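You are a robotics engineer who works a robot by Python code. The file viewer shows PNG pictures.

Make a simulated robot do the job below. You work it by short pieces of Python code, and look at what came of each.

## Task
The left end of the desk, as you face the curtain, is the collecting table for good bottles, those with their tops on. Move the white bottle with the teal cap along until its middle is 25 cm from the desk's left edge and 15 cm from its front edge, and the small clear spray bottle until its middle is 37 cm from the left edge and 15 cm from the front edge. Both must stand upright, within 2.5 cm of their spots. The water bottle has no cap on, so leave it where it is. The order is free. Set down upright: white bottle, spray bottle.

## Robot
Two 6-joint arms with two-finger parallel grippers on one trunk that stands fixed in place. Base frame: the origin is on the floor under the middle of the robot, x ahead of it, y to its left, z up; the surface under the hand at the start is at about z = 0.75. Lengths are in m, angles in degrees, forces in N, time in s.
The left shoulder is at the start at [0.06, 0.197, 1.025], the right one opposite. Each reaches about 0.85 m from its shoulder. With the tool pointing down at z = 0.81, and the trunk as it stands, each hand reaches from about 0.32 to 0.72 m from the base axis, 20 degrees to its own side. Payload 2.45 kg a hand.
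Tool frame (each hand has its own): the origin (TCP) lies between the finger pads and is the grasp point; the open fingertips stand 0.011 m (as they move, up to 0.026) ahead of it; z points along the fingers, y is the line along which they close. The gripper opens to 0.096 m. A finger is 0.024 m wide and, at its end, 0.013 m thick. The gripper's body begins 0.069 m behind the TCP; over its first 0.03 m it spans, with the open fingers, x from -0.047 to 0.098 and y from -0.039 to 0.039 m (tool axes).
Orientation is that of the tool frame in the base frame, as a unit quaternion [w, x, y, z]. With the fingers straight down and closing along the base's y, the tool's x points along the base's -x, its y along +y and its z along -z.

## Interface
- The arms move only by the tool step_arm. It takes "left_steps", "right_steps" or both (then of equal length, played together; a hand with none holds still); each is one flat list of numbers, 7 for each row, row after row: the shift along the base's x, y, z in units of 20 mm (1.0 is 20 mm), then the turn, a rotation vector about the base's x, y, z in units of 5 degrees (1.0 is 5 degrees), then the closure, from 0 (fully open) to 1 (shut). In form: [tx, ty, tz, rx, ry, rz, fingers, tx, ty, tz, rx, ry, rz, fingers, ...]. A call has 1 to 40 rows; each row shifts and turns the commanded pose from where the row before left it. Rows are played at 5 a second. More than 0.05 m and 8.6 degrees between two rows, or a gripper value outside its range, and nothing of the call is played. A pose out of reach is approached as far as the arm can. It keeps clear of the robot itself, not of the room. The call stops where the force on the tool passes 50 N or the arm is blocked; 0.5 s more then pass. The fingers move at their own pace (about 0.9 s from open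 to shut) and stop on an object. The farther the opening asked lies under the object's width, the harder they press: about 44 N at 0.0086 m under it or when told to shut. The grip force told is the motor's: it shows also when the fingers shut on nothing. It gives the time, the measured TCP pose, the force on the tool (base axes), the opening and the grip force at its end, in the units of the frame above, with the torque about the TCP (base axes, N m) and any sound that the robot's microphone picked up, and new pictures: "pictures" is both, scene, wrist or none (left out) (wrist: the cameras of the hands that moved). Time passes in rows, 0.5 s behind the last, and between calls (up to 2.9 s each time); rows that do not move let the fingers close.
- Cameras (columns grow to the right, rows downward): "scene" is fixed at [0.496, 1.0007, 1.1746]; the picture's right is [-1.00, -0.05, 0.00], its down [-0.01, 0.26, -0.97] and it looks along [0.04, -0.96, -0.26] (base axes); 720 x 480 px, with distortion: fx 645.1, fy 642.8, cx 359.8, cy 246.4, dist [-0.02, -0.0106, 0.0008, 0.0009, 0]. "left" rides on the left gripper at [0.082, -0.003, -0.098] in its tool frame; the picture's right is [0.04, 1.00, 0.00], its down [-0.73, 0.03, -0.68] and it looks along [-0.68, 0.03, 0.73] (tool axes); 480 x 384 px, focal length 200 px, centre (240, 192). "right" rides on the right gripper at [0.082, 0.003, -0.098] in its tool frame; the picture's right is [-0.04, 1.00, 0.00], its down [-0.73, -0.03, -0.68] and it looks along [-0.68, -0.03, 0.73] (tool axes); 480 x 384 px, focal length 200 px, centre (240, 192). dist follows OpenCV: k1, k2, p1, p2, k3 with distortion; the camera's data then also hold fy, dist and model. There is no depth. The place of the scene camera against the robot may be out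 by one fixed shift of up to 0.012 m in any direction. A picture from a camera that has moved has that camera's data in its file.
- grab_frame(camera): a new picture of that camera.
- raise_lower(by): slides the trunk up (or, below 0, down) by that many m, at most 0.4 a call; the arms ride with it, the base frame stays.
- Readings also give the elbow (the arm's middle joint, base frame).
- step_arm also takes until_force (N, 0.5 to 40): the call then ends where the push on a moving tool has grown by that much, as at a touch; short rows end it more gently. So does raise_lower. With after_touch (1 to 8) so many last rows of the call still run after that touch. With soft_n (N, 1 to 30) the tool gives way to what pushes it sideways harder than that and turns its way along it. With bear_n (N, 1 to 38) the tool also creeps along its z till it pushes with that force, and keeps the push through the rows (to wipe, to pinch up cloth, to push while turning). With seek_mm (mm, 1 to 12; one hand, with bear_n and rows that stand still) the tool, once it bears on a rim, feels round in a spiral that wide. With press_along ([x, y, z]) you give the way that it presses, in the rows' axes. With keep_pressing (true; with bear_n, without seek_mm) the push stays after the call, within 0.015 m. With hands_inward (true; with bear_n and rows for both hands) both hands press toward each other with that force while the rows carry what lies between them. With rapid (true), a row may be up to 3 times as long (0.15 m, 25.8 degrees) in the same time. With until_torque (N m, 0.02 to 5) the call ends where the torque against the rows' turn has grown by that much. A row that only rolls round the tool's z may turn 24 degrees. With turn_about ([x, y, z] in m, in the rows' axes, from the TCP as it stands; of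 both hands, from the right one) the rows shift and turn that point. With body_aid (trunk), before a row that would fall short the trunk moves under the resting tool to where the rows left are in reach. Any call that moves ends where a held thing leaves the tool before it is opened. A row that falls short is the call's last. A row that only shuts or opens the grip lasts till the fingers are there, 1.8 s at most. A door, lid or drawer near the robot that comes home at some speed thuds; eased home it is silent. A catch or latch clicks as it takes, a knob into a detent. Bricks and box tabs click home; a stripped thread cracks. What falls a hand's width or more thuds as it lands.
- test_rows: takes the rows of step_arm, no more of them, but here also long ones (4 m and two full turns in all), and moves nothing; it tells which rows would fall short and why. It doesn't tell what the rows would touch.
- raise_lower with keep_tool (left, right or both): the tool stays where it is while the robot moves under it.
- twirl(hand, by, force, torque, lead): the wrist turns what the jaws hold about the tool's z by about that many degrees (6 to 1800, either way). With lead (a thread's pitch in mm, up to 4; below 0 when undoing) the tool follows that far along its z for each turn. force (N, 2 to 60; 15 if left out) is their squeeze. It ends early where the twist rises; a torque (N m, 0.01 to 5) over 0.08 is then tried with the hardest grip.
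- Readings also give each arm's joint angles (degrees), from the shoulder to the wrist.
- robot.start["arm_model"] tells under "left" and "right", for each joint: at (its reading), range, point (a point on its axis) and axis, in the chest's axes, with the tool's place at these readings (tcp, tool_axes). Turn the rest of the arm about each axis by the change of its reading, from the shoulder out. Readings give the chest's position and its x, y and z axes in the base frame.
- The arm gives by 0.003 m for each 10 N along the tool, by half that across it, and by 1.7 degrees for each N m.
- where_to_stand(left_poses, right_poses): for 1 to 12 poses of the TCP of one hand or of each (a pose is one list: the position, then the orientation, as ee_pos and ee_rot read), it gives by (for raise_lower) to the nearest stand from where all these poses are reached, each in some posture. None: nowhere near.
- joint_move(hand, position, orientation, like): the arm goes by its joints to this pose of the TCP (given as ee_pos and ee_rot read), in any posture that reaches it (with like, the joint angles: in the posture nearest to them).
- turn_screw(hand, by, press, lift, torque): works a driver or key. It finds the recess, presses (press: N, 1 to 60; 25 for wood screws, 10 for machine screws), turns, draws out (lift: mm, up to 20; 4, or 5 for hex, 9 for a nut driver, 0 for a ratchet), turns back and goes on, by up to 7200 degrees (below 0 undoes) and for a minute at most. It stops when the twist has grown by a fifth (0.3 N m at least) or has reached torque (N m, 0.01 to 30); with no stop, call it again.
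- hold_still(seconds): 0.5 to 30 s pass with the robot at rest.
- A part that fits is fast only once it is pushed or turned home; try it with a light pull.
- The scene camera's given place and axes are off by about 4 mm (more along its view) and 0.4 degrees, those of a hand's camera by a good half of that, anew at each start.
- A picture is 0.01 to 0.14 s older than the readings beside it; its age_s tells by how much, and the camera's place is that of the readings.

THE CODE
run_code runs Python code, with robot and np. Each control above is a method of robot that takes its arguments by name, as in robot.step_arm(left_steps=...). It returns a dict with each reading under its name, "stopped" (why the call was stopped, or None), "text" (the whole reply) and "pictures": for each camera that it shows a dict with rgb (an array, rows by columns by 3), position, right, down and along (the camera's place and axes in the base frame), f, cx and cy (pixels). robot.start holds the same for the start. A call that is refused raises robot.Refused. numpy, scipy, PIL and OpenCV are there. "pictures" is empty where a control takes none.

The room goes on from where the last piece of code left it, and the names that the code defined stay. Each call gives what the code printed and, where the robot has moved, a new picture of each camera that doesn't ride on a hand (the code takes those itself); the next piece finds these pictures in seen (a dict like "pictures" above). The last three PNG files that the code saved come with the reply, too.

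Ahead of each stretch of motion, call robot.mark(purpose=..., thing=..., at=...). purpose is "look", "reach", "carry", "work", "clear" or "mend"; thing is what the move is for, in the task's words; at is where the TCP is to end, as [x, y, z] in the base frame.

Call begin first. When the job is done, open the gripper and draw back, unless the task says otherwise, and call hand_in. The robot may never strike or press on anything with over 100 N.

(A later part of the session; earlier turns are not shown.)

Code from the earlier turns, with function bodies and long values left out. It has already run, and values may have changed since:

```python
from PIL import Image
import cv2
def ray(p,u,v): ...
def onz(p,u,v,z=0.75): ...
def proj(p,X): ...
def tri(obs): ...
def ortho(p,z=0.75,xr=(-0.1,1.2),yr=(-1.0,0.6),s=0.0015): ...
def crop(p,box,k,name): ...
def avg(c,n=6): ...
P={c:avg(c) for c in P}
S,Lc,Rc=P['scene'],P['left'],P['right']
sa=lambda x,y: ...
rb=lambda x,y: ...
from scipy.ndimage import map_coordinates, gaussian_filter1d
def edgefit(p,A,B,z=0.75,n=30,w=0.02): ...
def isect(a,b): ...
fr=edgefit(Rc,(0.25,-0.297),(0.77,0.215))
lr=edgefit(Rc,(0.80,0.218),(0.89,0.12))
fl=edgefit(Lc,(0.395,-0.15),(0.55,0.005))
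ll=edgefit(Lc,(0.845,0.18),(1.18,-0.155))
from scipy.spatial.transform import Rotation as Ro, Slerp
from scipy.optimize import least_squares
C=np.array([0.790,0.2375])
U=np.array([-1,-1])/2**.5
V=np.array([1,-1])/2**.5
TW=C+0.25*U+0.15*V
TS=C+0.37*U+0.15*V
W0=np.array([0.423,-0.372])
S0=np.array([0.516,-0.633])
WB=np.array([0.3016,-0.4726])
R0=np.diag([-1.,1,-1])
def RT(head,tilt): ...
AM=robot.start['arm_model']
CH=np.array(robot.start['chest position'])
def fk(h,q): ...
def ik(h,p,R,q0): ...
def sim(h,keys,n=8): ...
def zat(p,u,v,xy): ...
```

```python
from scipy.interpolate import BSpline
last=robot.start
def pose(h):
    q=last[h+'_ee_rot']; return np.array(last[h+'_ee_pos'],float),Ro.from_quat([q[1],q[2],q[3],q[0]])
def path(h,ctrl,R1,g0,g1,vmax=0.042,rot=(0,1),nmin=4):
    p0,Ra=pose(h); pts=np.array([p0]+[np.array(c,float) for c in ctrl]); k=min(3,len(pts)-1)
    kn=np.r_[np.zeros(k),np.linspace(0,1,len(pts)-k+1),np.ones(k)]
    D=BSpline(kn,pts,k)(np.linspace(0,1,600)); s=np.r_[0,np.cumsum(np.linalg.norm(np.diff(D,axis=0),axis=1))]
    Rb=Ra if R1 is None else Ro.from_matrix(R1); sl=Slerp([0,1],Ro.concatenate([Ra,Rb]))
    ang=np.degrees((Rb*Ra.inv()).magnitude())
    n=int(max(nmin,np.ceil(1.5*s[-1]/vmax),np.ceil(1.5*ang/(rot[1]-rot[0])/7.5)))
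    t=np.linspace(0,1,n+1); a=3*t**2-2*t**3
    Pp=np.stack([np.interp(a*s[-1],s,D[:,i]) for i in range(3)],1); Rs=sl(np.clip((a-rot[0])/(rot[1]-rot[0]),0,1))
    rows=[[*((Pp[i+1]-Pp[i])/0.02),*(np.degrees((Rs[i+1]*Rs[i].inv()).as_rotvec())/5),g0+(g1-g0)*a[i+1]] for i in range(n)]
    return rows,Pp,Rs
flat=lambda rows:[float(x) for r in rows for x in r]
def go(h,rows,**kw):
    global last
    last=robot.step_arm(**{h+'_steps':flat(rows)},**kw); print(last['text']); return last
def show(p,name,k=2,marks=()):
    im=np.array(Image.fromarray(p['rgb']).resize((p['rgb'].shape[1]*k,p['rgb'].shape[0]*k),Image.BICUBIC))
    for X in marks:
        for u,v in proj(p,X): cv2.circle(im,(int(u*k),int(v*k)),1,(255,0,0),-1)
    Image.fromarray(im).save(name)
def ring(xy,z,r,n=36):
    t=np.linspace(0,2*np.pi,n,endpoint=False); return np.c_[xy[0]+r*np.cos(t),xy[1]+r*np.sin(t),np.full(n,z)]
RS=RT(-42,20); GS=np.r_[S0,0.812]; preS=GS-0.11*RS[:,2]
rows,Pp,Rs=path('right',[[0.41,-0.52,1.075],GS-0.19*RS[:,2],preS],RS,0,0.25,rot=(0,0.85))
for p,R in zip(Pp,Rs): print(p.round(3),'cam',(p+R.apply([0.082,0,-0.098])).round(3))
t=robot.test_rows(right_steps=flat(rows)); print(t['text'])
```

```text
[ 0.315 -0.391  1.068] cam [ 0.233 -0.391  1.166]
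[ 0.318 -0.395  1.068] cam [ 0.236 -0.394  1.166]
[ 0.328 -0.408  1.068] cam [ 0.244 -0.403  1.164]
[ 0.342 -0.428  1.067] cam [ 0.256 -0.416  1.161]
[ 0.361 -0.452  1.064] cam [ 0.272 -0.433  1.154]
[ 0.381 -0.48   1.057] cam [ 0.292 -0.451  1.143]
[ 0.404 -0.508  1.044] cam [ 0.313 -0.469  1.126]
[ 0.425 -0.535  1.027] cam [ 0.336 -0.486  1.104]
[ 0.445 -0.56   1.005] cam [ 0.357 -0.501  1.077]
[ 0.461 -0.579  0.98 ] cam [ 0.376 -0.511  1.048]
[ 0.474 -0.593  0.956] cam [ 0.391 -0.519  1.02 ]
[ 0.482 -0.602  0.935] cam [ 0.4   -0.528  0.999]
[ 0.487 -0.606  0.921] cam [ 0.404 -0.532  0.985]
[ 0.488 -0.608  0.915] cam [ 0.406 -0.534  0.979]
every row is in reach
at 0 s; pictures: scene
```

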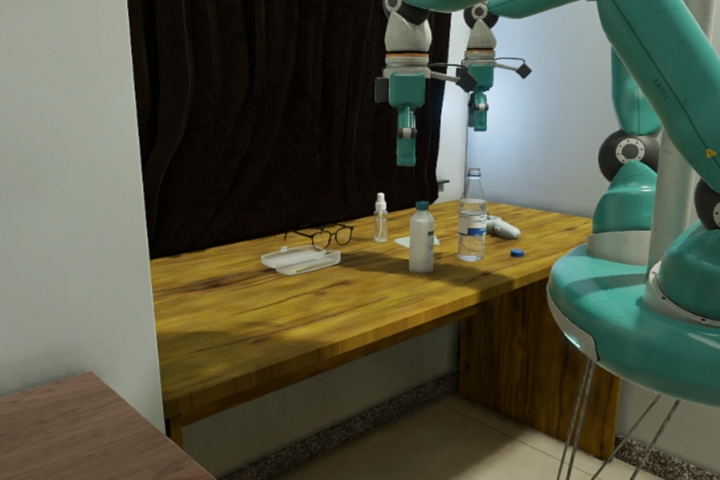

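```python
robot.mark(purpose='reach',thing='small clear spray bottle',at=[float(x) for x in GS-0.01*RS[:,2]])
r=go('right',rows,pictures='wrist'); R2=r['pictures']['right']
show(R2,'a.png',3,[ring(S0,0.75,0.0175),ring(S0,0.878,0.009)])
```

```text
time_s: 3.8
left_ee_pos: [0.4726, -0.0106, 1.0504]
left_ee_rot: [0.0, 0.0, 1.0, -0.001]
left_ft_force: [-1.1, 1.1, -0.2]
left_wrist_torque: [-0.01, 0.0, -0.04]
left_width: 0.0962
left_gripper_force: 0.0
left_joint angles: [-34.3, 35.7, 0.0, 79.3, -16.8, 77.1, 39.8]
left_elbow: [0.2465, 0.1653, 1.3071]
right_ee_pos: [0.4861, -0.6068, 0.9188]
right_ee_rot: [0.162, 0.354, 0.919, -0.064]
right_ft_force: [0.2, 0.6, -0.1]
right_wrist_torque: [-0.01, -0.03, 0.02]
right_width: 0.0733
right_gripper_force: 0.0
right_joint angles: [39.2, 29.3, 0.0, 78.7, -23.4, 40.6, 13.7]
right_elbow: [0.2102, -0.4064, 1.2377]
right joints allow a turn about the tool's z of: [160.0, -180.0]
trunk travel left (down, up): [-0.5, 0.09]
chest position: [0.0002, 0.0001, 1.0235]
chest axes: [[1.0, 0.0002, -0.0005], [-0.0002, 1.0, 0.0], [0.0005, 0.0, 1.0]]
at 4 s; pictures: scene, a.png
```

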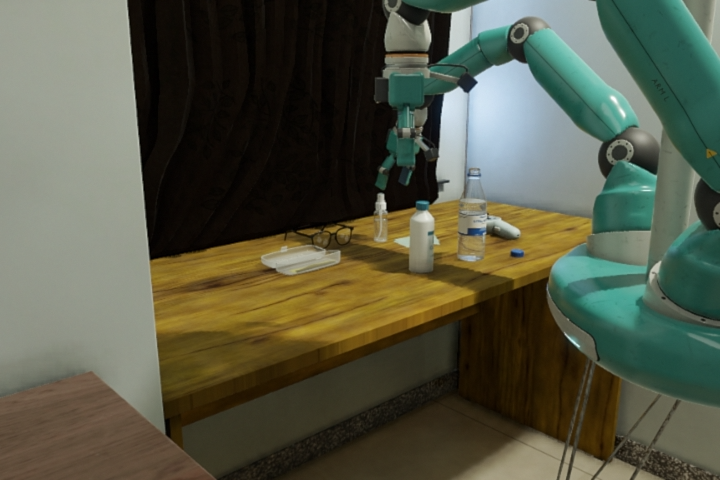

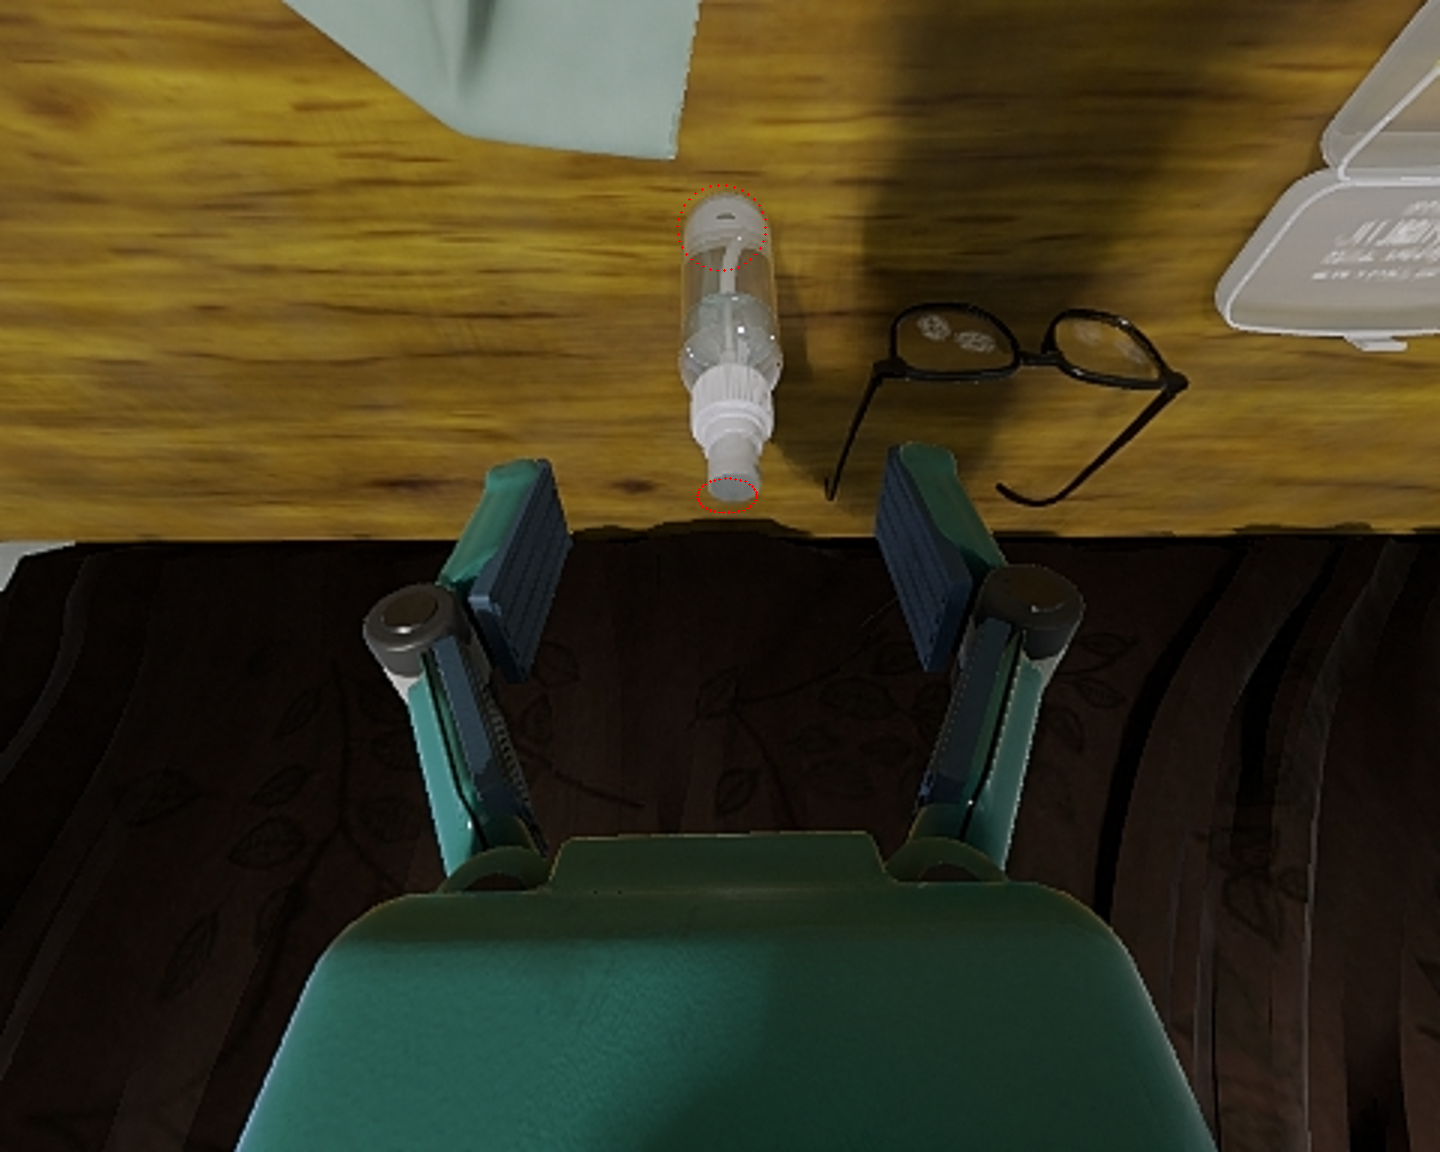

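```python
g=robot.grab_frame(camera='right'); print(g.keys()); print(g['text'])
R2=avg('right',3)
crop(R2,(200,50,290,180),8,'b.png')
show(R2,'a.png',3,[ring(S0,0.75,0.0175),ring(S0,0.878,0.009)])
RW=RT(-55,35); GW=np.r_[W0,0.843]; preW=GW-0.10*RW[:,2]
rows,Pp,Rs=path('left',[[0.385,-0.17,1.04],GW-0.18*RW[:,2],preW],RW,0,0,rot=(0,0.9))
for p,R in zip(Pp,Rs): print(p.round(3),'cam',(p+R.apply([0.082,0,-0.098])).round(3),'wrist',(p+R.apply([0,0,-0.222])).round(3))
t=robot.test_rows(left_steps=flat(rows)); print(t['text'])
```

```text
dict_keys(['stopped', 'text', 'taken', 'pictures'])
taken
[ 0.473 -0.011  1.05 ] cam [ 0.391 -0.01   1.148] wrist [ 0.473 -0.01   1.272]
[ 0.47  -0.015  1.05 ] cam [ 0.388 -0.013  1.147] wrist [ 0.469 -0.013  1.272]
[ 0.464 -0.026  1.049] cam [ 0.379 -0.02   1.145] wrist [ 0.457 -0.022  1.271]
[ 0.455 -0.044  1.048] cam [ 0.367 -0.032  1.14 ] wrist [ 0.441 -0.036  1.269]
[ 0.443 -0.068  1.045] cam [ 0.353 -0.047  1.133] wrist [ 0.42  -0.053  1.265]
[ 0.43  -0.096  1.041] cam [ 0.338 -0.064  1.123] wrist [ 0.397 -0.072  1.259]
[ 0.417 -0.127  1.035] cam [ 0.323 -0.084  1.11 ] wrist [ 0.374 -0.093  1.25 ]
[ 0.405 -0.16   1.026] cam [ 0.312 -0.105  1.095] wrist [ 0.353 -0.114  1.238]
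[ 0.394 -0.193  1.016] cam [ 0.303 -0.127  1.077] wrist [ 0.334 -0.136  1.222]
[ 0.386 -0.226  1.003] cam [ 0.299 -0.149  1.056] wrist [ 0.32  -0.155  1.203]
[ 0.381 -0.256  0.988] cam [ 0.299 -0.17   1.034] wrist [ 0.311 -0.173  1.182]
[ 0.38  -0.282  0.971] cam [ 0.303 -0.188  1.01 ] wrist [ 0.308 -0.188  1.159]
[ 0.381 -0.302  0.954] cam [ 0.31  -0.201  0.988] wrist [ 0.308 -0.198  1.136]
[ 0.385 -0.315  0.939] cam [ 0.314 -0.214  0.972] wrist [ 0.312 -0.211  1.121]
[ 0.389 -0.323  0.929] cam [ 0.318 -0.222  0.962] wrist [ 0.316 -0.218  1.111]
[ 0.39  -0.325  0.925] cam [ 0.319 -0.224  0.958] wrist [ 0.317 -0.221  1.107]
left hand would fall short: row 7, 8, 9, 10, 11, 12, 13, 14, 15 (row 7: the arm would meet the robot's body; short by 0.024 m and 5.0 degrees; no clear posture reaches the last pose from here; with body_aid the robot looks for a place from which the rows are in reach)
at 4 s; pictures: scene, b.png, a.png
```

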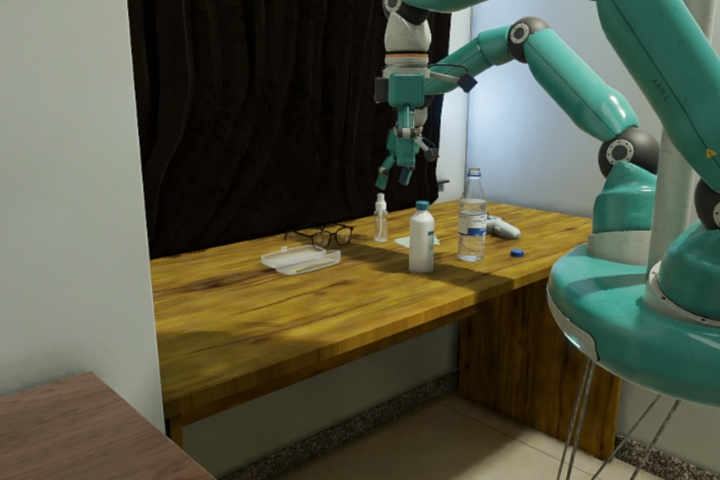

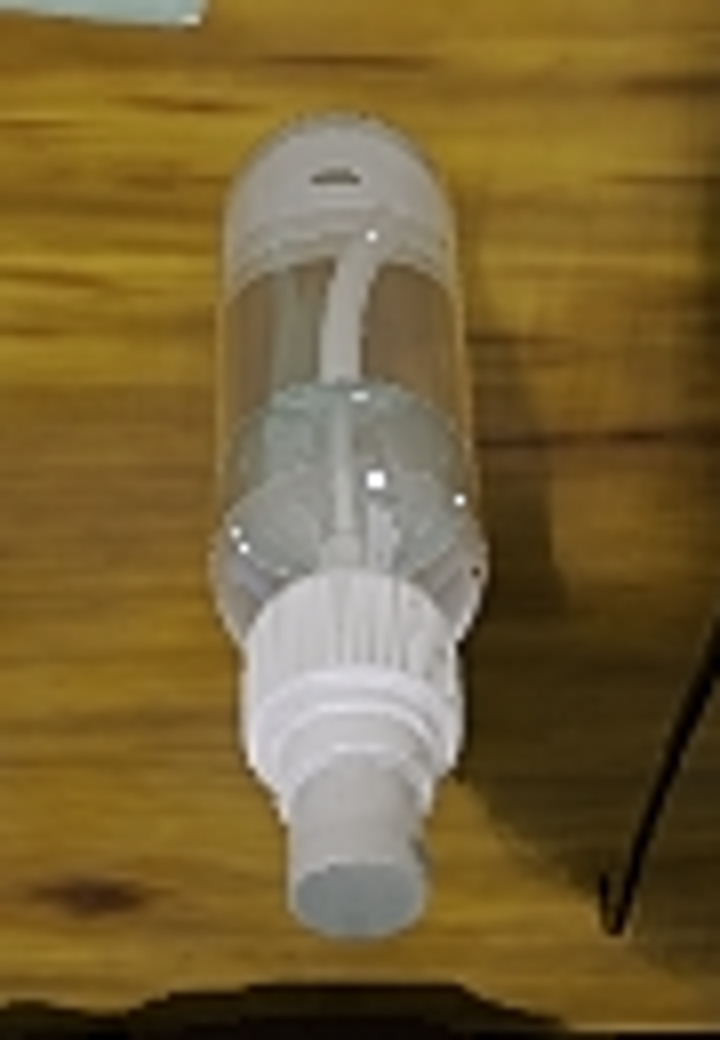

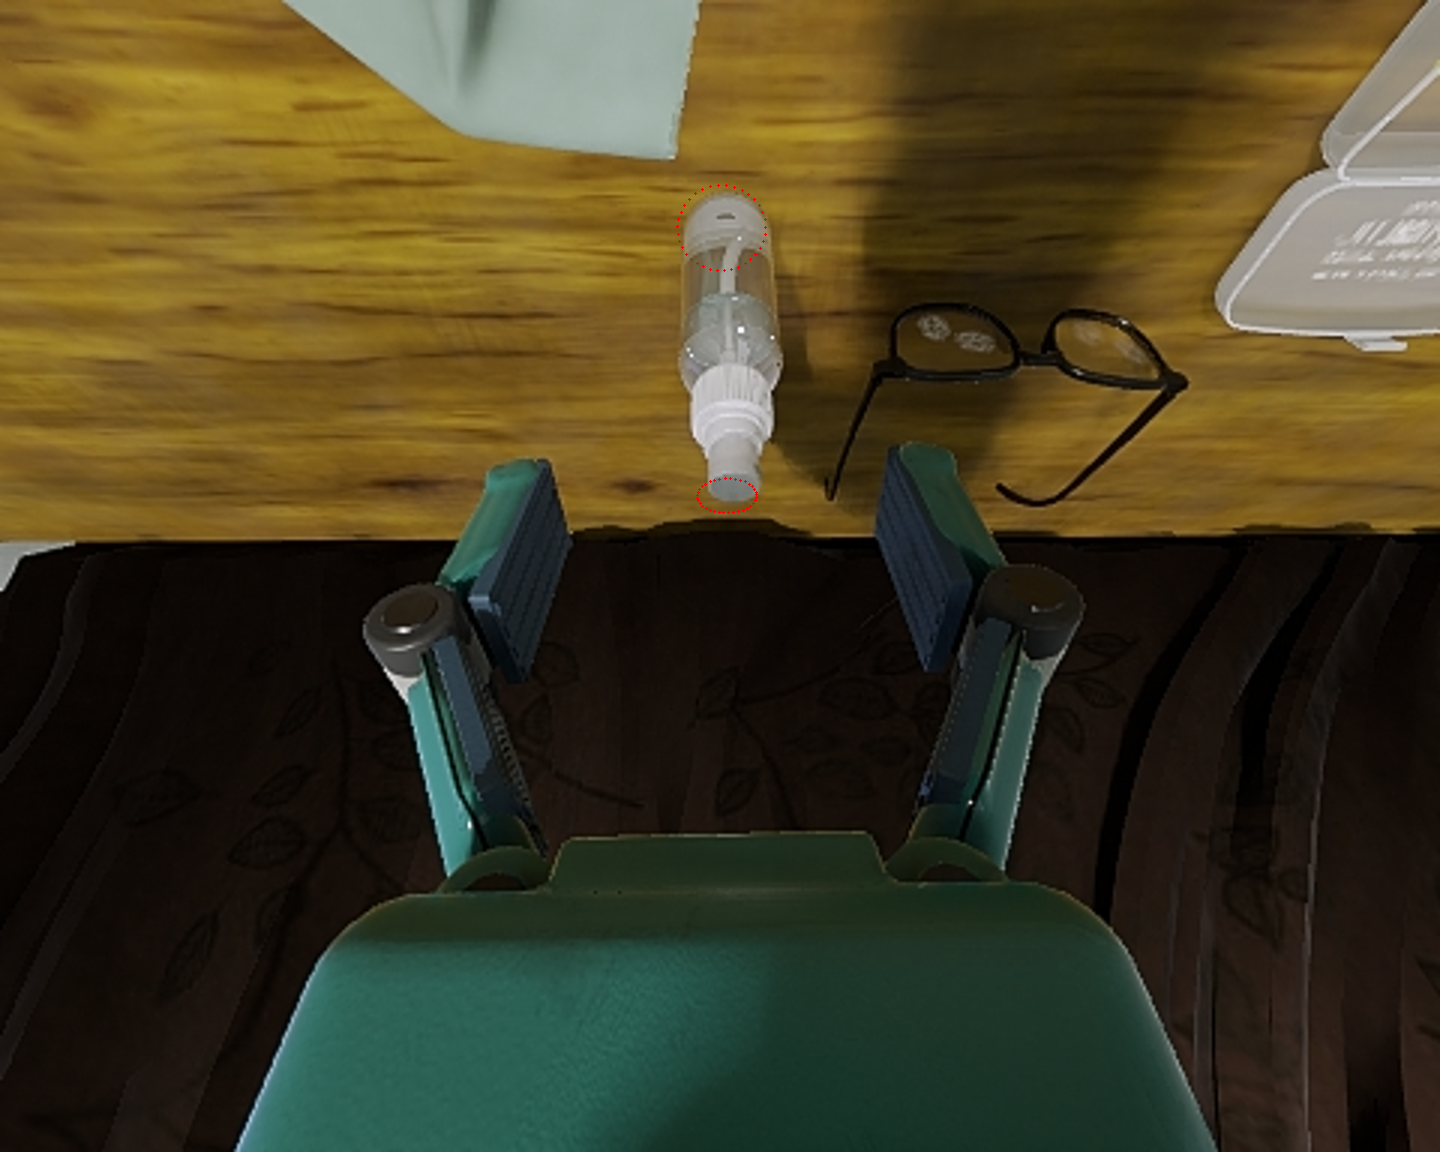

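```python
print('spray top',tri([(R2,200+360/8,50+897/8),sa(247,264)]))
print('base near',onz(R2,200+338/8,50+112/8,0.752))
def direct(h,keys):
    p,R=pose(h); rows=[]
    for pk,Rk in keys:
        Rk=Ro.from_matrix(Rk); pk=np.array(pk,float)
        rows.append([*((pk-p)/0.02),*(np.degrees((Rk*R.inv()).as_rotvec())/5),0]); p,R=pk,Rk
    return robot.test_rows(**{h+'_steps':flat(rows)})['text']
for hd,tl in [(-55,35),(-70,35),(-85,35),(-70,50),(-85,50),(-100,50),(-90,60)]:
    R=RT(hd,tl); pre=GW-0.09*R[:,2]
    q,e=ik('left',GW,R,[-57,74,0,70,-33,20,28]); q2,e2=ik('left',pre,R,q)
    print(hd,tl,q2.round(0),q.round(0),round(e,3)); print('   ',direct('left',[(pre,R),(GW,R)]))
```

```text
spray top (array([ 0.5156, -0.6291,  0.877 ]), [np.float64(0.0004931439811484449), np.float64(0.0004931439811482665)])
base near [ 0.5056 -0.6204  0.752 ]
-55 35 [-58.  59.   0.  86. -36.  19.  32.] [-56.  75.   0.  70. -34.  19.  29.] 0.0
    left hand would fall short: row 1, 2 (row 1: the arm would meet the robot's body; short by 0.227 m and 41.0 degrees; no clear posture reaches the last pose from here; with body_aid the robot looks for a place from which the rows are in reach)
-70 35 [-53.  59.   0.  85.  -4.  19. -16.] [-53.  75.   0.  69.  -4.  19. -16.] 0.0
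    left hand would fall short: row 1, 2 (row 1: the arm would meet the robot's body; short by 0.203 m and 45.0 degrees; no clear posture reaches the last pose from here; with body_aid the robot looks for a place from which the rows are in reach)
-85 35 [-48.  62.   0.  78.  16.  29. -50.] [-50.  77.   0.  63.  16.  28. -49.] 0.0
    left hand would fall short: row 1, 2 (row 1: the arm would meet the robot's body; short by 0.18 m and 48.0 degrees; no clear posture reaches the last pose from here; with body_aid the robot looks for a place from which the rows are in reach)
-70 50 [-50.  57.   0. 102. -28. -12.   6.] [-51.  72.   0.  83. -36.  -8.  15.] 0.0
    left hand would fall short: row 1, 2 (row 1: the arm would meet the robot's body; short by 0.157 m and 39.0 degrees; no clear posture reaches the last pose from here; with body_aid the robot looks for a place from which the rows are in reach)
-85 50 [-43.  59.   0.  94. -99. -19.  61.] [ -46.   74.    0.   76. -104.  -18.   69.] 0.0
    left hand would fall short: row 1, 2 (row 1: the arm would meet the robot's body; short by 0.11 m and 32.0 degrees; no clear posture reaches the last pose from here; with body_aid the robot looks for a place from which the rows are in reach)
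-100 50 [ -38.   65.    0.   79. -127.  -36.   76.] [ -43.   79.    0.   64. -127.  -34.   80.] 0.0
    left hand would fall short: row 1, 2 (row 1: the arm would meet the robot's body; short by 0.071 m and 24.0 degrees; no clear posture reaches the last pose from here; with body_aid the robot looks for a place from which the rows are in reach)
-90 60 [-37.  62.   0.  95. -83. -31.  36.] [-42.  76.   0.  78. -84. -29.  43.] 0.0
    left hand would fall short: row 1, 2 (row 1: the arm would meet the robot's body; short by 0.043 m and 13.0 degrees; no clear posture reaches the last pose from here; with body_aid the robot looks for a place from which the rows are in reach)
at 4 s; pictures: scene
```

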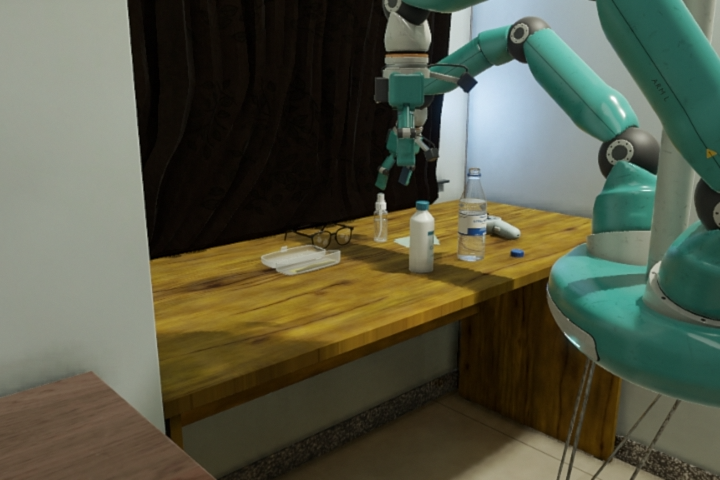

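```python
S0=np.array([0.5165,-0.630]); GS=np.r_[S0,0.812]; gS=GS-0.010*RS[:,2]
RS1=RT(5,20); pS=np.r_[TS,0.812]-0.010*RS1[:,2]
RW=RT(-30,20); GW=np.r_[W0,0.848]; gW=GW-0.005*RW[:,2]
RW1=RT(5,20); pW=np.r_[TW,0.848]-0.005*RW1[:,2]
Z=np.array([0,0,1.])
keys=[(gS,RS),(gS+0.1*Z,RS),([0.6,-0.4,0.93],RT(-20,20)),(pS+0.06*Z,RS1),(pS,RS1),(pS-0.12*RS1[:,2],RS1),(gW-0.11*RW[:,2],RW),(gW,RW),(gW+0.08*Z,RW),([0.65,-0.27,0.93],RT(-15,20)),([0.73,-0.17,0.90],RT(-5,20)),(pW+0.04*Z,RW1),(pW,RW1),(pW-0.14*RW1[:,2],RW1)]
q=np.array(last['right_joint angles'])
for p,R in keys:
    q,e=ik('right',np.array(p),R,q); pts=fk('right',q)[2]; print(np.round(p,3),q.round(0),round(e,3),pts[3].round(2),pts[5].round(2))
print(direct('right',keys))
def rowsof(h,keys):
    p,R=pose(h); rows=[]
    for pk,Rk in keys:
        Rk=Ro.from_matrix(Rk); pk=np.array(pk,float)
        rows.append([*((pk-p)/0.02),*(np.degrees((Rk*R.inv()).as_rotvec())/5),0]); p,R=pk,Rk
    return rows
lr_=[[0]*7 for _ in keys]; lr_[1]=[-2,8,0,0,0,0,0]
print(robot.test_rows(right_steps=flat(rowsof('right',keys)),left_steps=flat(lr_))['text'])
```

```text
[ 0.514 -0.628  0.821] [ 42.  44.   0.  70. -24.  35.  14.] 0.0 [ 0.25 -0.43  1.17] [ 0.46 -0.58  1.03]
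[ 0.514 -0.628  0.921] [ 39.  36.   0.  66. -21.  47.  10.] 0.0 [ 0.23 -0.42  1.21] [ 0.46 -0.58  1.13]
[ 0.6  -0.4   0.93] [ 15.  33.   0.  83. -30.  41.  20.] 0.0 [ 0.27 -0.34  1.25] [ 0.53 -0.37  1.14]
[ 0.631 -0.13   0.881] [ -9.  46.   0.  86. -36.  35.  28.] 0.0 [ 0.32 -0.23  1.23] [ 0.56 -0.14  1.09]
[ 0.631 -0.13   0.821] [ -7.  52.   0.  87. -43.  29.  34.] 0.0 [ 0.34 -0.23  1.2 ] [ 0.56 -0.14  1.03]
[ 0.59  -0.134  0.934] [-12.  36.   0.  95. -36.  38.  29.] 0.0 [ 0.28 -0.24  1.28] [ 0.51 -0.14  1.14]
[ 0.389 -0.352  0.956] [ 13.  -0.   0. 132. -49.  32.  52.] 0.0 [ 0.09 -0.32  1.34] [ 0.32 -0.31  1.16]
[ 0.422 -0.371  0.853] [ 21.  19.   0. 130. -83.  20.  83.] 0.0 [ 0.19 -0.35  1.3 ] [ 0.36 -0.33  1.06]
[ 0.422 -0.371  0.933] [ 17.   7.   0. 126. -51.  29.  52.] 0.0 [ 0.14 -0.33  1.32] [ 0.36 -0.33  1.14]
[ 0.65 -0.27  0.93] [  1.  42.   0.  76. -34.  46.  31.] 0.0 [ 0.31 -0.28  1.24] [ 0.58 -0.25  1.14]
[ 0.73 -0.17  0.9 ] [ -6.  63.   0.  44. -27.  57.  19.] 0.0 [ 0.37 -0.21  1.15] [ 0.65 -0.16  1.11]
[ 0.718 -0.045  0.893] [-16.  69.   0.  42. -27.  57.  19.] 0.0 [ 0.37 -0.15  1.14] [ 0.64 -0.05  1.1 ]
[ 0.718 -0.045  0.853] [-14.  71.   0.  44. -28.  52.  21.] 0.0 [ 0.38 -0.15  1.12] [ 0.64 -0.05  1.06]
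[ 0.67  -0.05   0.984] [-20.  53.   0.  58. -27.  59.  23.] 0.0 [ 0.33 -0.17  1.22] [ 0.59 -0.06  1.19]
every row is in reach
every row is in reach
at 4 s; pictures: scene
```

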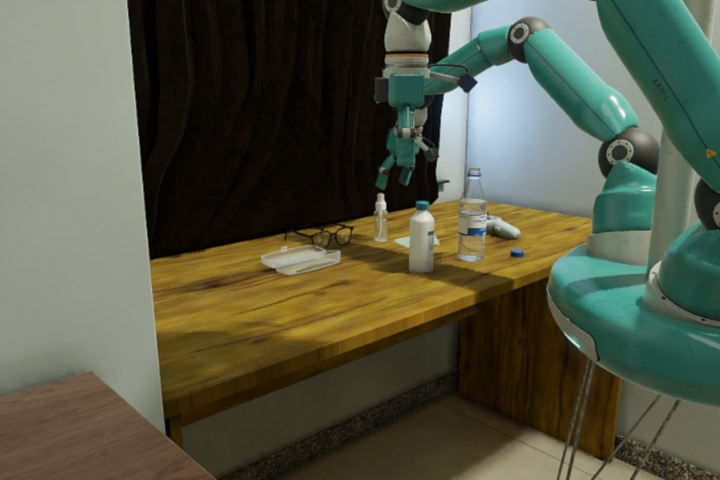

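```python
robot.mark(purpose='reach',thing='small clear spray bottle',at=[float(x) for x in gS])
rows,Pp,Rs=path('right',[gS],RS,0.25,0.35,vmax=0.028)
rows+=[[0]*6+[0.55],[0]*6+[0.72],[0]*6+[0.72]]
r=go('right',rows,pictures='wrist'); R3=r['pictures']['right']
show(R3,'a.png',2,[ring(S0,0.75,0.0172),ring(S0,0.877,0.008)])
```

```text
time_s: 6.4
left_ee_pos: [0.4726, -0.0107, 1.0504]
left_ee_rot: [0.0, 0.0, 1.0, -0.001]
left_ft_force: [-0.2, -0.8, 0.3]
left_mean force: [-0.08, 0.01, 0.04]
left_wrist_torque: [0.02, 0.03, 0.0]
left_width: 0.0962
left_gripper_force: 0.2
left_joint angles: [-34.3, 35.7, 0.0, 79.3, -16.8, 77.1, 39.8]
left_elbow: [0.2465, 0.1653, 1.3071]
right_ee_pos: [0.514, -0.6287, 0.8201]
right_ee_rot: [0.162, 0.353, 0.919, -0.061]
right_ft_force: [-0.2, -1.0, 0.4]
right_mean force: [0.12, 0.06, 0.32]
right_wrist_torque: [-0.01, 0.01, 0.0]
right_width: 0.0343
right_gripper_force: 33.8
right_joint angles: [41.9, 43.7, 0.0, 69.8, -23.8, 34.7, 13.3]
right_elbow: [0.2508, -0.4342, 1.1693]
right joints allow a turn about the tool's z of: [160.0, -180.0]
trunk travel left (down, up): [-0.5, 0.09]
chest position: [0.0002, -0.0, 1.0235]
chest axes: [[1.0, 0.0001, -0.0006], [-0.0001, 1.0, 0.0], [0.0006, 0.0, 1.0]]
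at 6 s; pictures: scene, a.png
```

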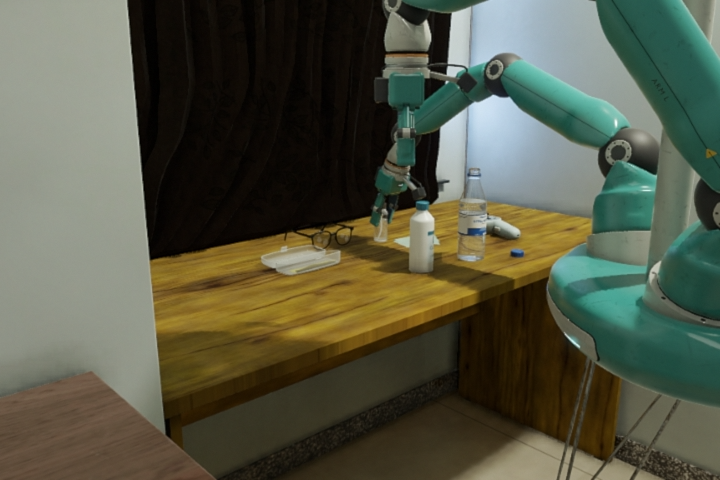

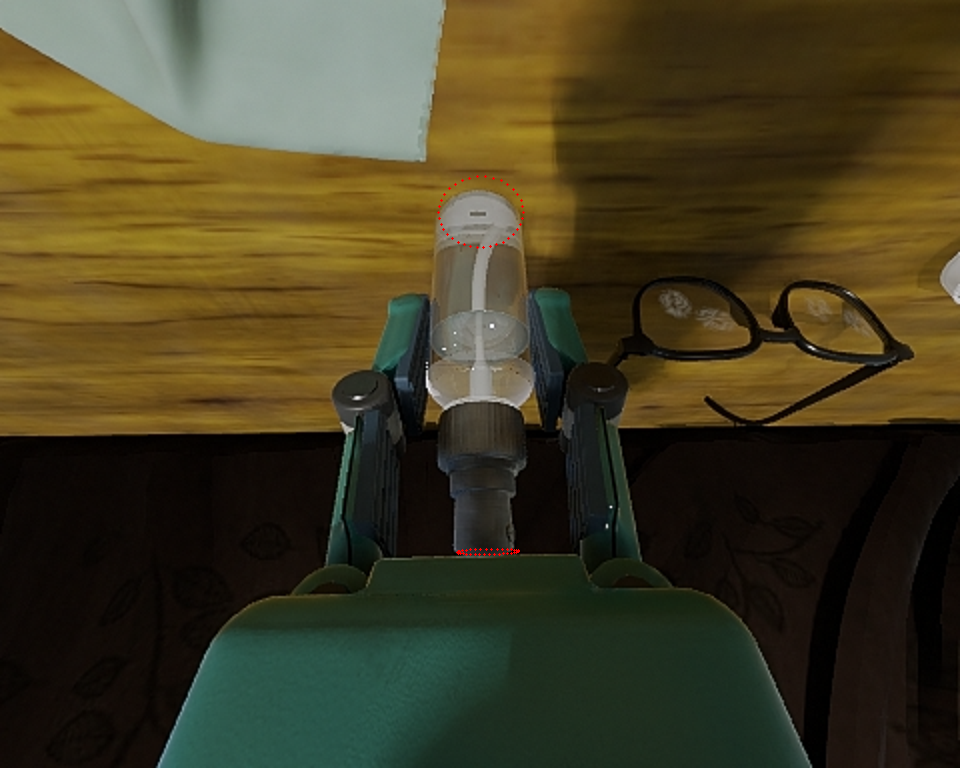

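```python
pg,Rg=pose('right'); offS=Rg.inv().apply(np.r_[S0+[0.001,-0.001],0.75]-pg)
Rp=Ro.from_euler('z',47,degrees=True)*Rg; pS=np.r_[TS,0.75]-Rp.apply(offS); print(pS)
rows,Pp,Rs=path('right',[pg+0.12*Z,[0.60,-0.47,0.95],[0.63,-0.28,0.94],pS+0.11*Z,pS+0.009*Z],Rp.as_matrix(),0.72,0.72,vmax=0.046,rot=(0.08,0.88))
n=len(rows); t=np.clip(np.linspace(0,n,n+1)/(n*0.5),0,1); a=np.diff(3*t**2-2*t**3)
lrows=[[-1.0*x,6.0*x,0,0,0,0,0] for x in a]
mind=9
for p,R in zip(Pp,Rs):
    c=p+R.apply([0.096,0,-0.11]); mind=min(mind,np.linalg.norm(c-np.r_[W0,min(c[2],0.906)]),np.linalg.norm(c-np.r_[WB,min(c[2],0.964)]))
t=robot.test_rows(right_steps=flat(rows),left_steps=flat(lrows)); print(n,mind,t['text'])
if 'every row' in t['text'] and mind>0.09:
    robot.mark(purpose='carry',thing='small clear spray bottle',at=[float(x) for x in pS])
    r=go('right',rows,left_steps=flat(lrows),pictures='wrist'); R4=r['pictures']['right']; L4=r['pictures']['left']
    edge=np.array([np.r_[C+s*U,0.75] for s in np.arange(0,0.8,0.02)]+[np.r_[C+s*V,0.75] for s in np.arange(0,0.6,0.02)])
    show(R4,'a.png',2,[ring(TS,0.75,0.0172),edge]); show(L4,'b.png',2,[ring(TS,0.75,0.0172),ring(TW,0.75,0.0265),edge])
```

```text
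[ 0.6304 -0.1312  0.8201]
22 0.12495117214939332 every row is in reach
time_s: 11.9
left_ee_pos: [0.4507, 0.1093, 1.0524]
left_ee_rot: [0.0, 0.0, 1.0, -0.001]
left_ft_force: [0.7, 0.0, -0.1]
left_wrist_torque: [-0.02, 0.04, 0.01]
left_width: 0.0962
left_gripper_force: 0.1
left_joint angles: [-23.3, 20.9, 0.0, 95.3, -19.2, 72.9, 30.4]
left_elbow: [0.1973, 0.2435, 1.33]
right_ee_pos: [0.6301, -0.1312, 0.829]
right_ee_rot: [0.17, -0.041, 0.984, 0.01]
right_ft_force: [0.6, 0.6, -0.3]
right_wrist_torque: [-0.02, 0.04, -0.01]
right_width: 0.0343
right_gripper_force: 34.3
right_joint angles: [-6.9, 50.9, 0.0, 87.4, -41.3, 29.8, 32.8]
right_elbow: [0.3402, -0.2287, 1.2077]
left joints allow a turn about the tool's z of: [200.0, -140.0]
right joints allow a turn about the tool's z of: [140.0, -200.0]
trunk travel left (down, up): [-0.5, 0.09]
chest position: [0.0003, -0.0, 1.0235]
chest axes: [[1.0, 0.0, -0.0007], [0.0, 1.0, 0.0], [0.0007, 0.0, 1.0]]
at 12 s; pictures: scene, a.png, b.png
```

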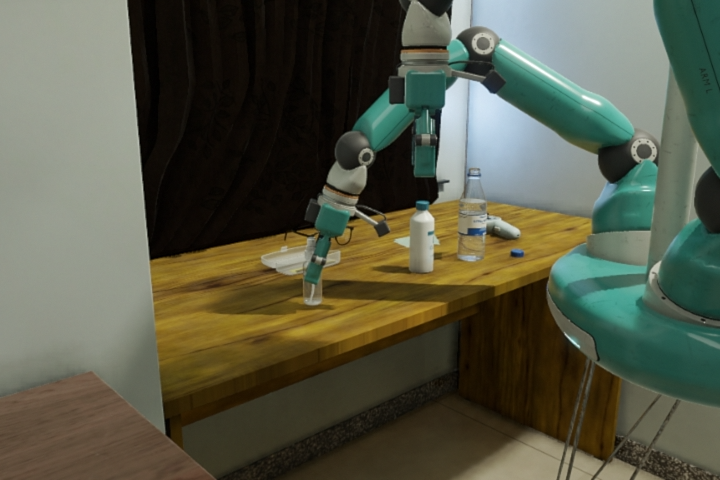

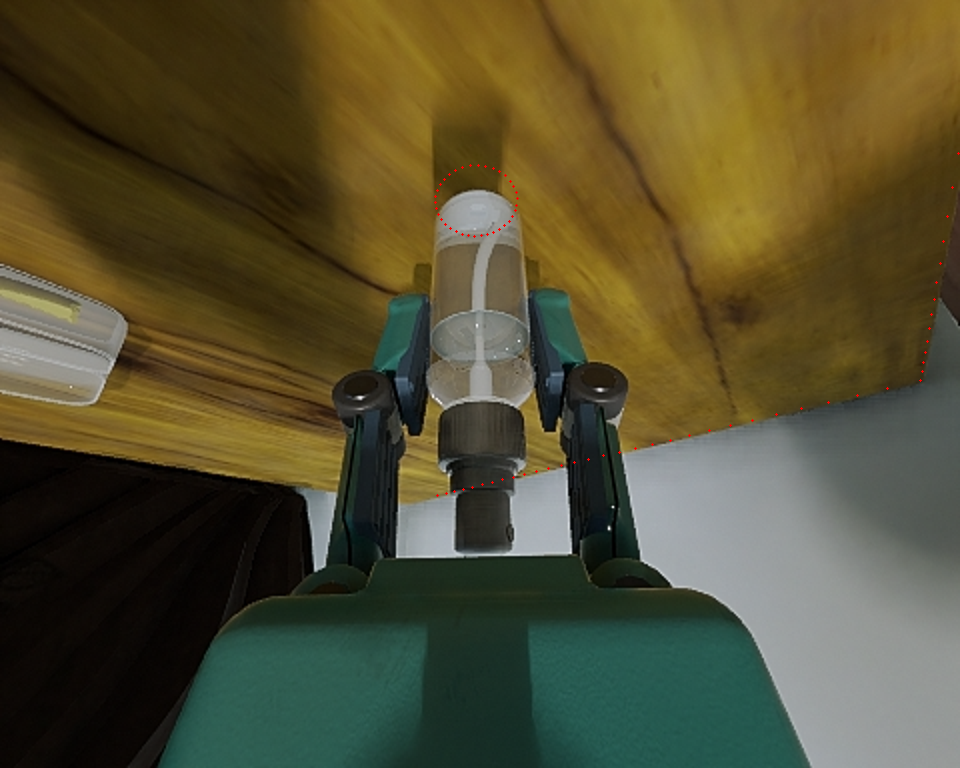

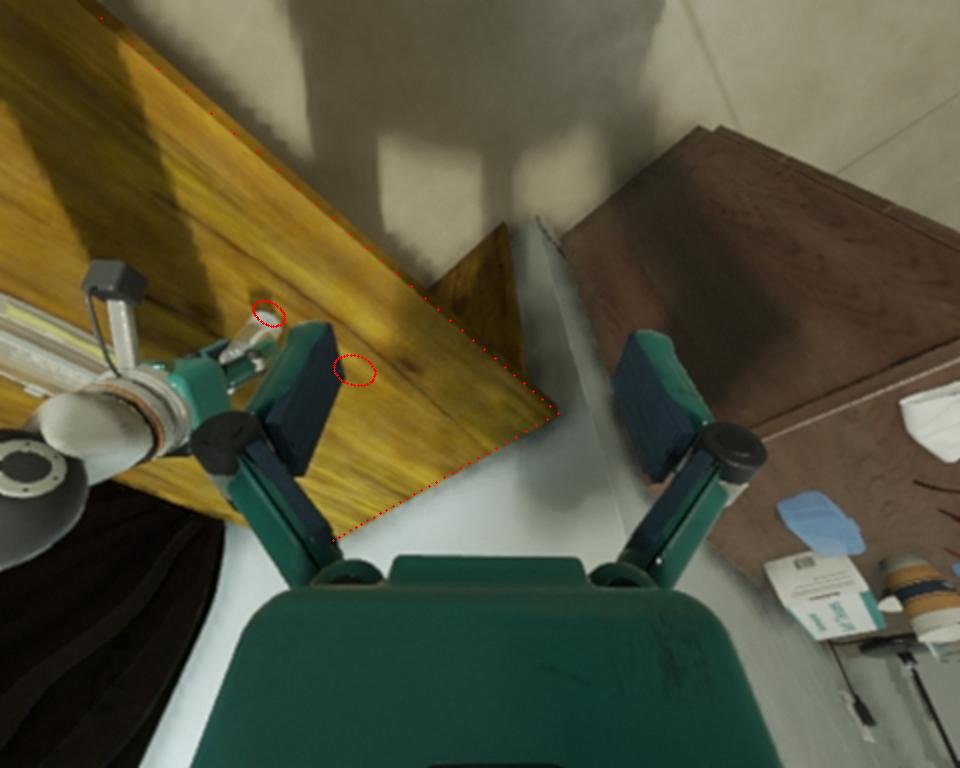

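```python
rows=[[0,0,-d/20,0,0,0,0.72] for d in (3,3,2,1.5,1,1)]
r=go('right',rows,until_force=3,pictures='wrist'); show(r['pictures']['right'],'a.png',2,[ring(TS,0.75,0.0172),edge])
```

```text
time_s: 13.5
left_ee_pos: [0.4506, 0.1094, 1.0523]
left_ee_rot: [0.0, 0.0, 1.0, -0.001]
left_ft_force: [-0.4, 0.1, 0.6]
left_wrist_torque: [0.0, -0.03, 0.02]
left_width: 0.0962
left_gripper_force: 0.1
left_joint angles: [-23.3, 20.9, 0.0, 95.3, -19.2, 72.9, 30.4]
left_elbow: [0.1973, 0.2435, 1.33]
right_ee_pos: [0.6309, -0.1308, 0.8205]
right_ee_rot: [0.17, -0.041, 0.984, 0.01]
right_ft_force: [-0.7, -0.7, 1.7]
right_wrist_torque: [-0.02, 0.03, -0.03]
right_width: 0.0343
right_gripper_force: 34.0
right_joint angles: [-6.6, 51.9, 0.0, 87.2, -42.3, 29.1, 33.7]
right_elbow: [0.3416, -0.2299, 1.2054]
right joints allow a turn about the tool's z of: [140.0, -200.0]
trunk travel left (down, up): [-0.5, 0.09]
chest position: [0.0002, 0.0001, 1.0235]
chest axes: [[1.0, 0.0, -0.0005], [0.0, 1.0, 0.0], [0.0005, 0.0, 1.0]]
stopped in row 6 (right hand): the force on the tool changed by as much as was asked; the commanded pose now lies on the row's line, as far along as the tool got
at 13 s; pictures: scene, a.png
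```

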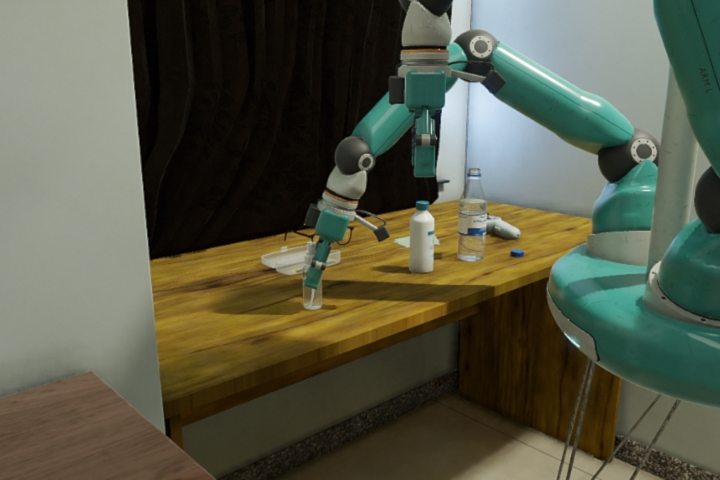

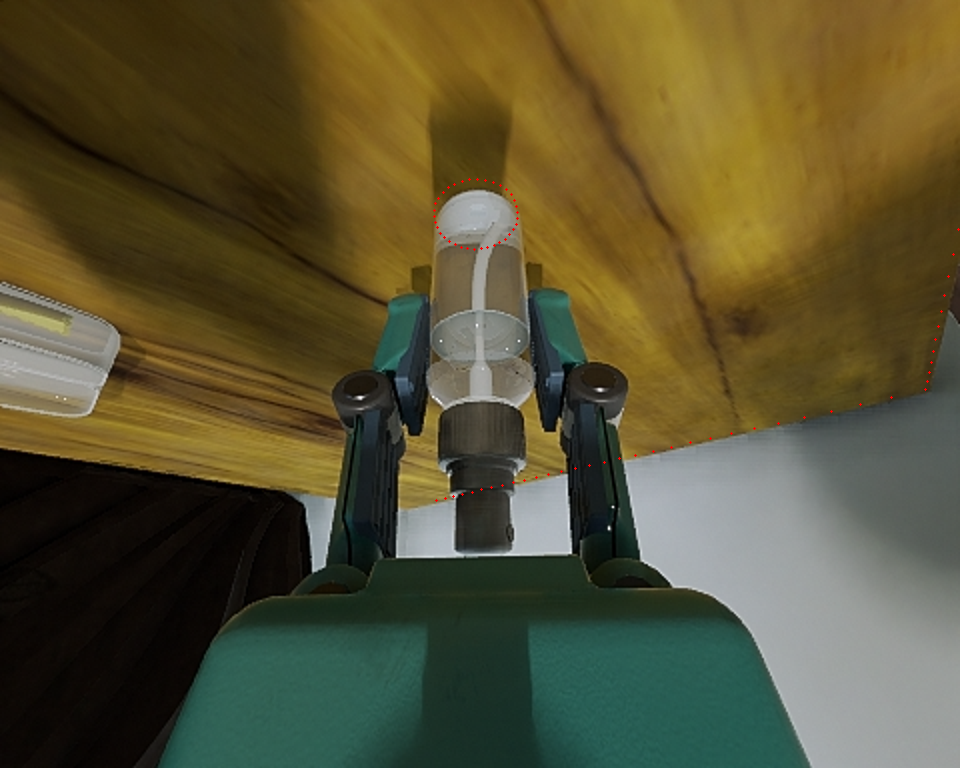

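```python
p,R=pose('right'); up=p-0.105*R.as_matrix()[:,2]
robot.mark(purpose='clear',thing='small clear spray bottle',at=[float(x) for x in up])
rows=[[0]*6+[0.58],[0]*6+[0.42],[0]*6+[0.32]]+path('right',[up],None,0.32,0.2,vmax=0.04)[0]
r=go('right',rows)
preW=GW-0.11*RW[:,2]
rows,Pp,Rs=path('right',[[0.54,-0.17,1.0],[0.42,-0.31,1.0],preW],RW,0.2,0.0,vmax=0.046)
t=robot.test_rows(right_steps=flat(rows)); print(t['text'])
if r['stopped'] is None and 'every row' in t['text']:
    robot.mark(purpose='reach',thing='white bottle with the teal cap',at=[float(x) for x in gW])
    r=go('right',rows,pictures='wrist'); R5=r['pictures']['right']
    show(R5,'a.png',3,[ring(W0,0.75,0.0265),ring(W0,0.906,0.0135)])
```

```text
time_s: 15.9
left_ee_pos: [0.4507, 0.1093, 1.0523]
left_ee_rot: [-0.001, 0.0, 1.0, -0.001]
left_ft_force: [0.4, -0.2, 0.1]
left_wrist_torque: [0.01, -0.03, 0.01]
left_width: 0.0962
left_gripper_force: 0.0
left_joint angles: [-23.3, 20.9, 0.0, 95.3, -19.1, 72.9, 30.4]
left_elbow: [0.1973, 0.2435, 1.33]
right_ee_pos: [0.5956, -0.1345, 0.9203]
right_ee_rot: [0.172, -0.042, 0.984, 0.01]
right_ft_force: [0.7, -0.7, 0.9]
right_wrist_torque: [-0.02, 0.01, 0.01]
right_width: 0.077
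right_gripper_force: 0.0
right_joint angles: [-11.0, 37.4, 0.0, 94.4, -35.9, 36.7, 29.6]
right_elbow: [0.2891, -0.2396, 1.2682]
right joints allow a turn about the tool's z of: [140.0, -200.0]
trunk travel left (down, up): [-0.5, 0.09]
chest position: [0.0003, -0.0, 1.0234]
chest axes: [[1.0, 0.0, -0.0006], [0.0, 1.0, 0.0], [0.0006, 0.0, 1.0]]
every row is in reach
time_s: 18.5
left_ee_pos: [0.4504, 0.1093, 1.0524]
left_ee_rot: [0.0, 0.0, 1.0, -0.001]
left_ft_force: [-0.3, 0.3, -0.5]
left_wrist_torque: [-0.01, -0.03, 0.0]
left_width: 0.0962
left_gripper_force: 0.0
left_joint angles: [-23.3, 20.9, 0.0, 95.3, -19.1, 72.9, 30.4]
left_elbow: [0.1973, 0.2435, 1.33]
right_ee_pos: [0.3889, -0.3523, 0.9515]
right_ee_rot: [0.169, 0.252, 0.952, -0.044]
right_ft_force: [-1.0, 0.2, 0.0]
right_wrist_torque: [0.02, 0.01, 0.0]
right_width: 0.0957
right_gripper_force: 0.0
right_joint angles: [13.8, 0.0, 0.0, 132.4, -49.8, 31.2, 52.5]
right_elbow: [0.0943, -0.3195, 1.3359]
right joints allow a turn about the tool's z of: [120.0, -220.0]
trunk travel left (down, up): [-0.5, 0.09]
chest position: [0.0, -0.0, 1.0235]
chest axes: [[1.0, 0.0, -0.0004], [0.0, 1.0, 0.0], [0.0004, 0.0, 1.0]]
at 19 s; pictures: scene, a.png
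```

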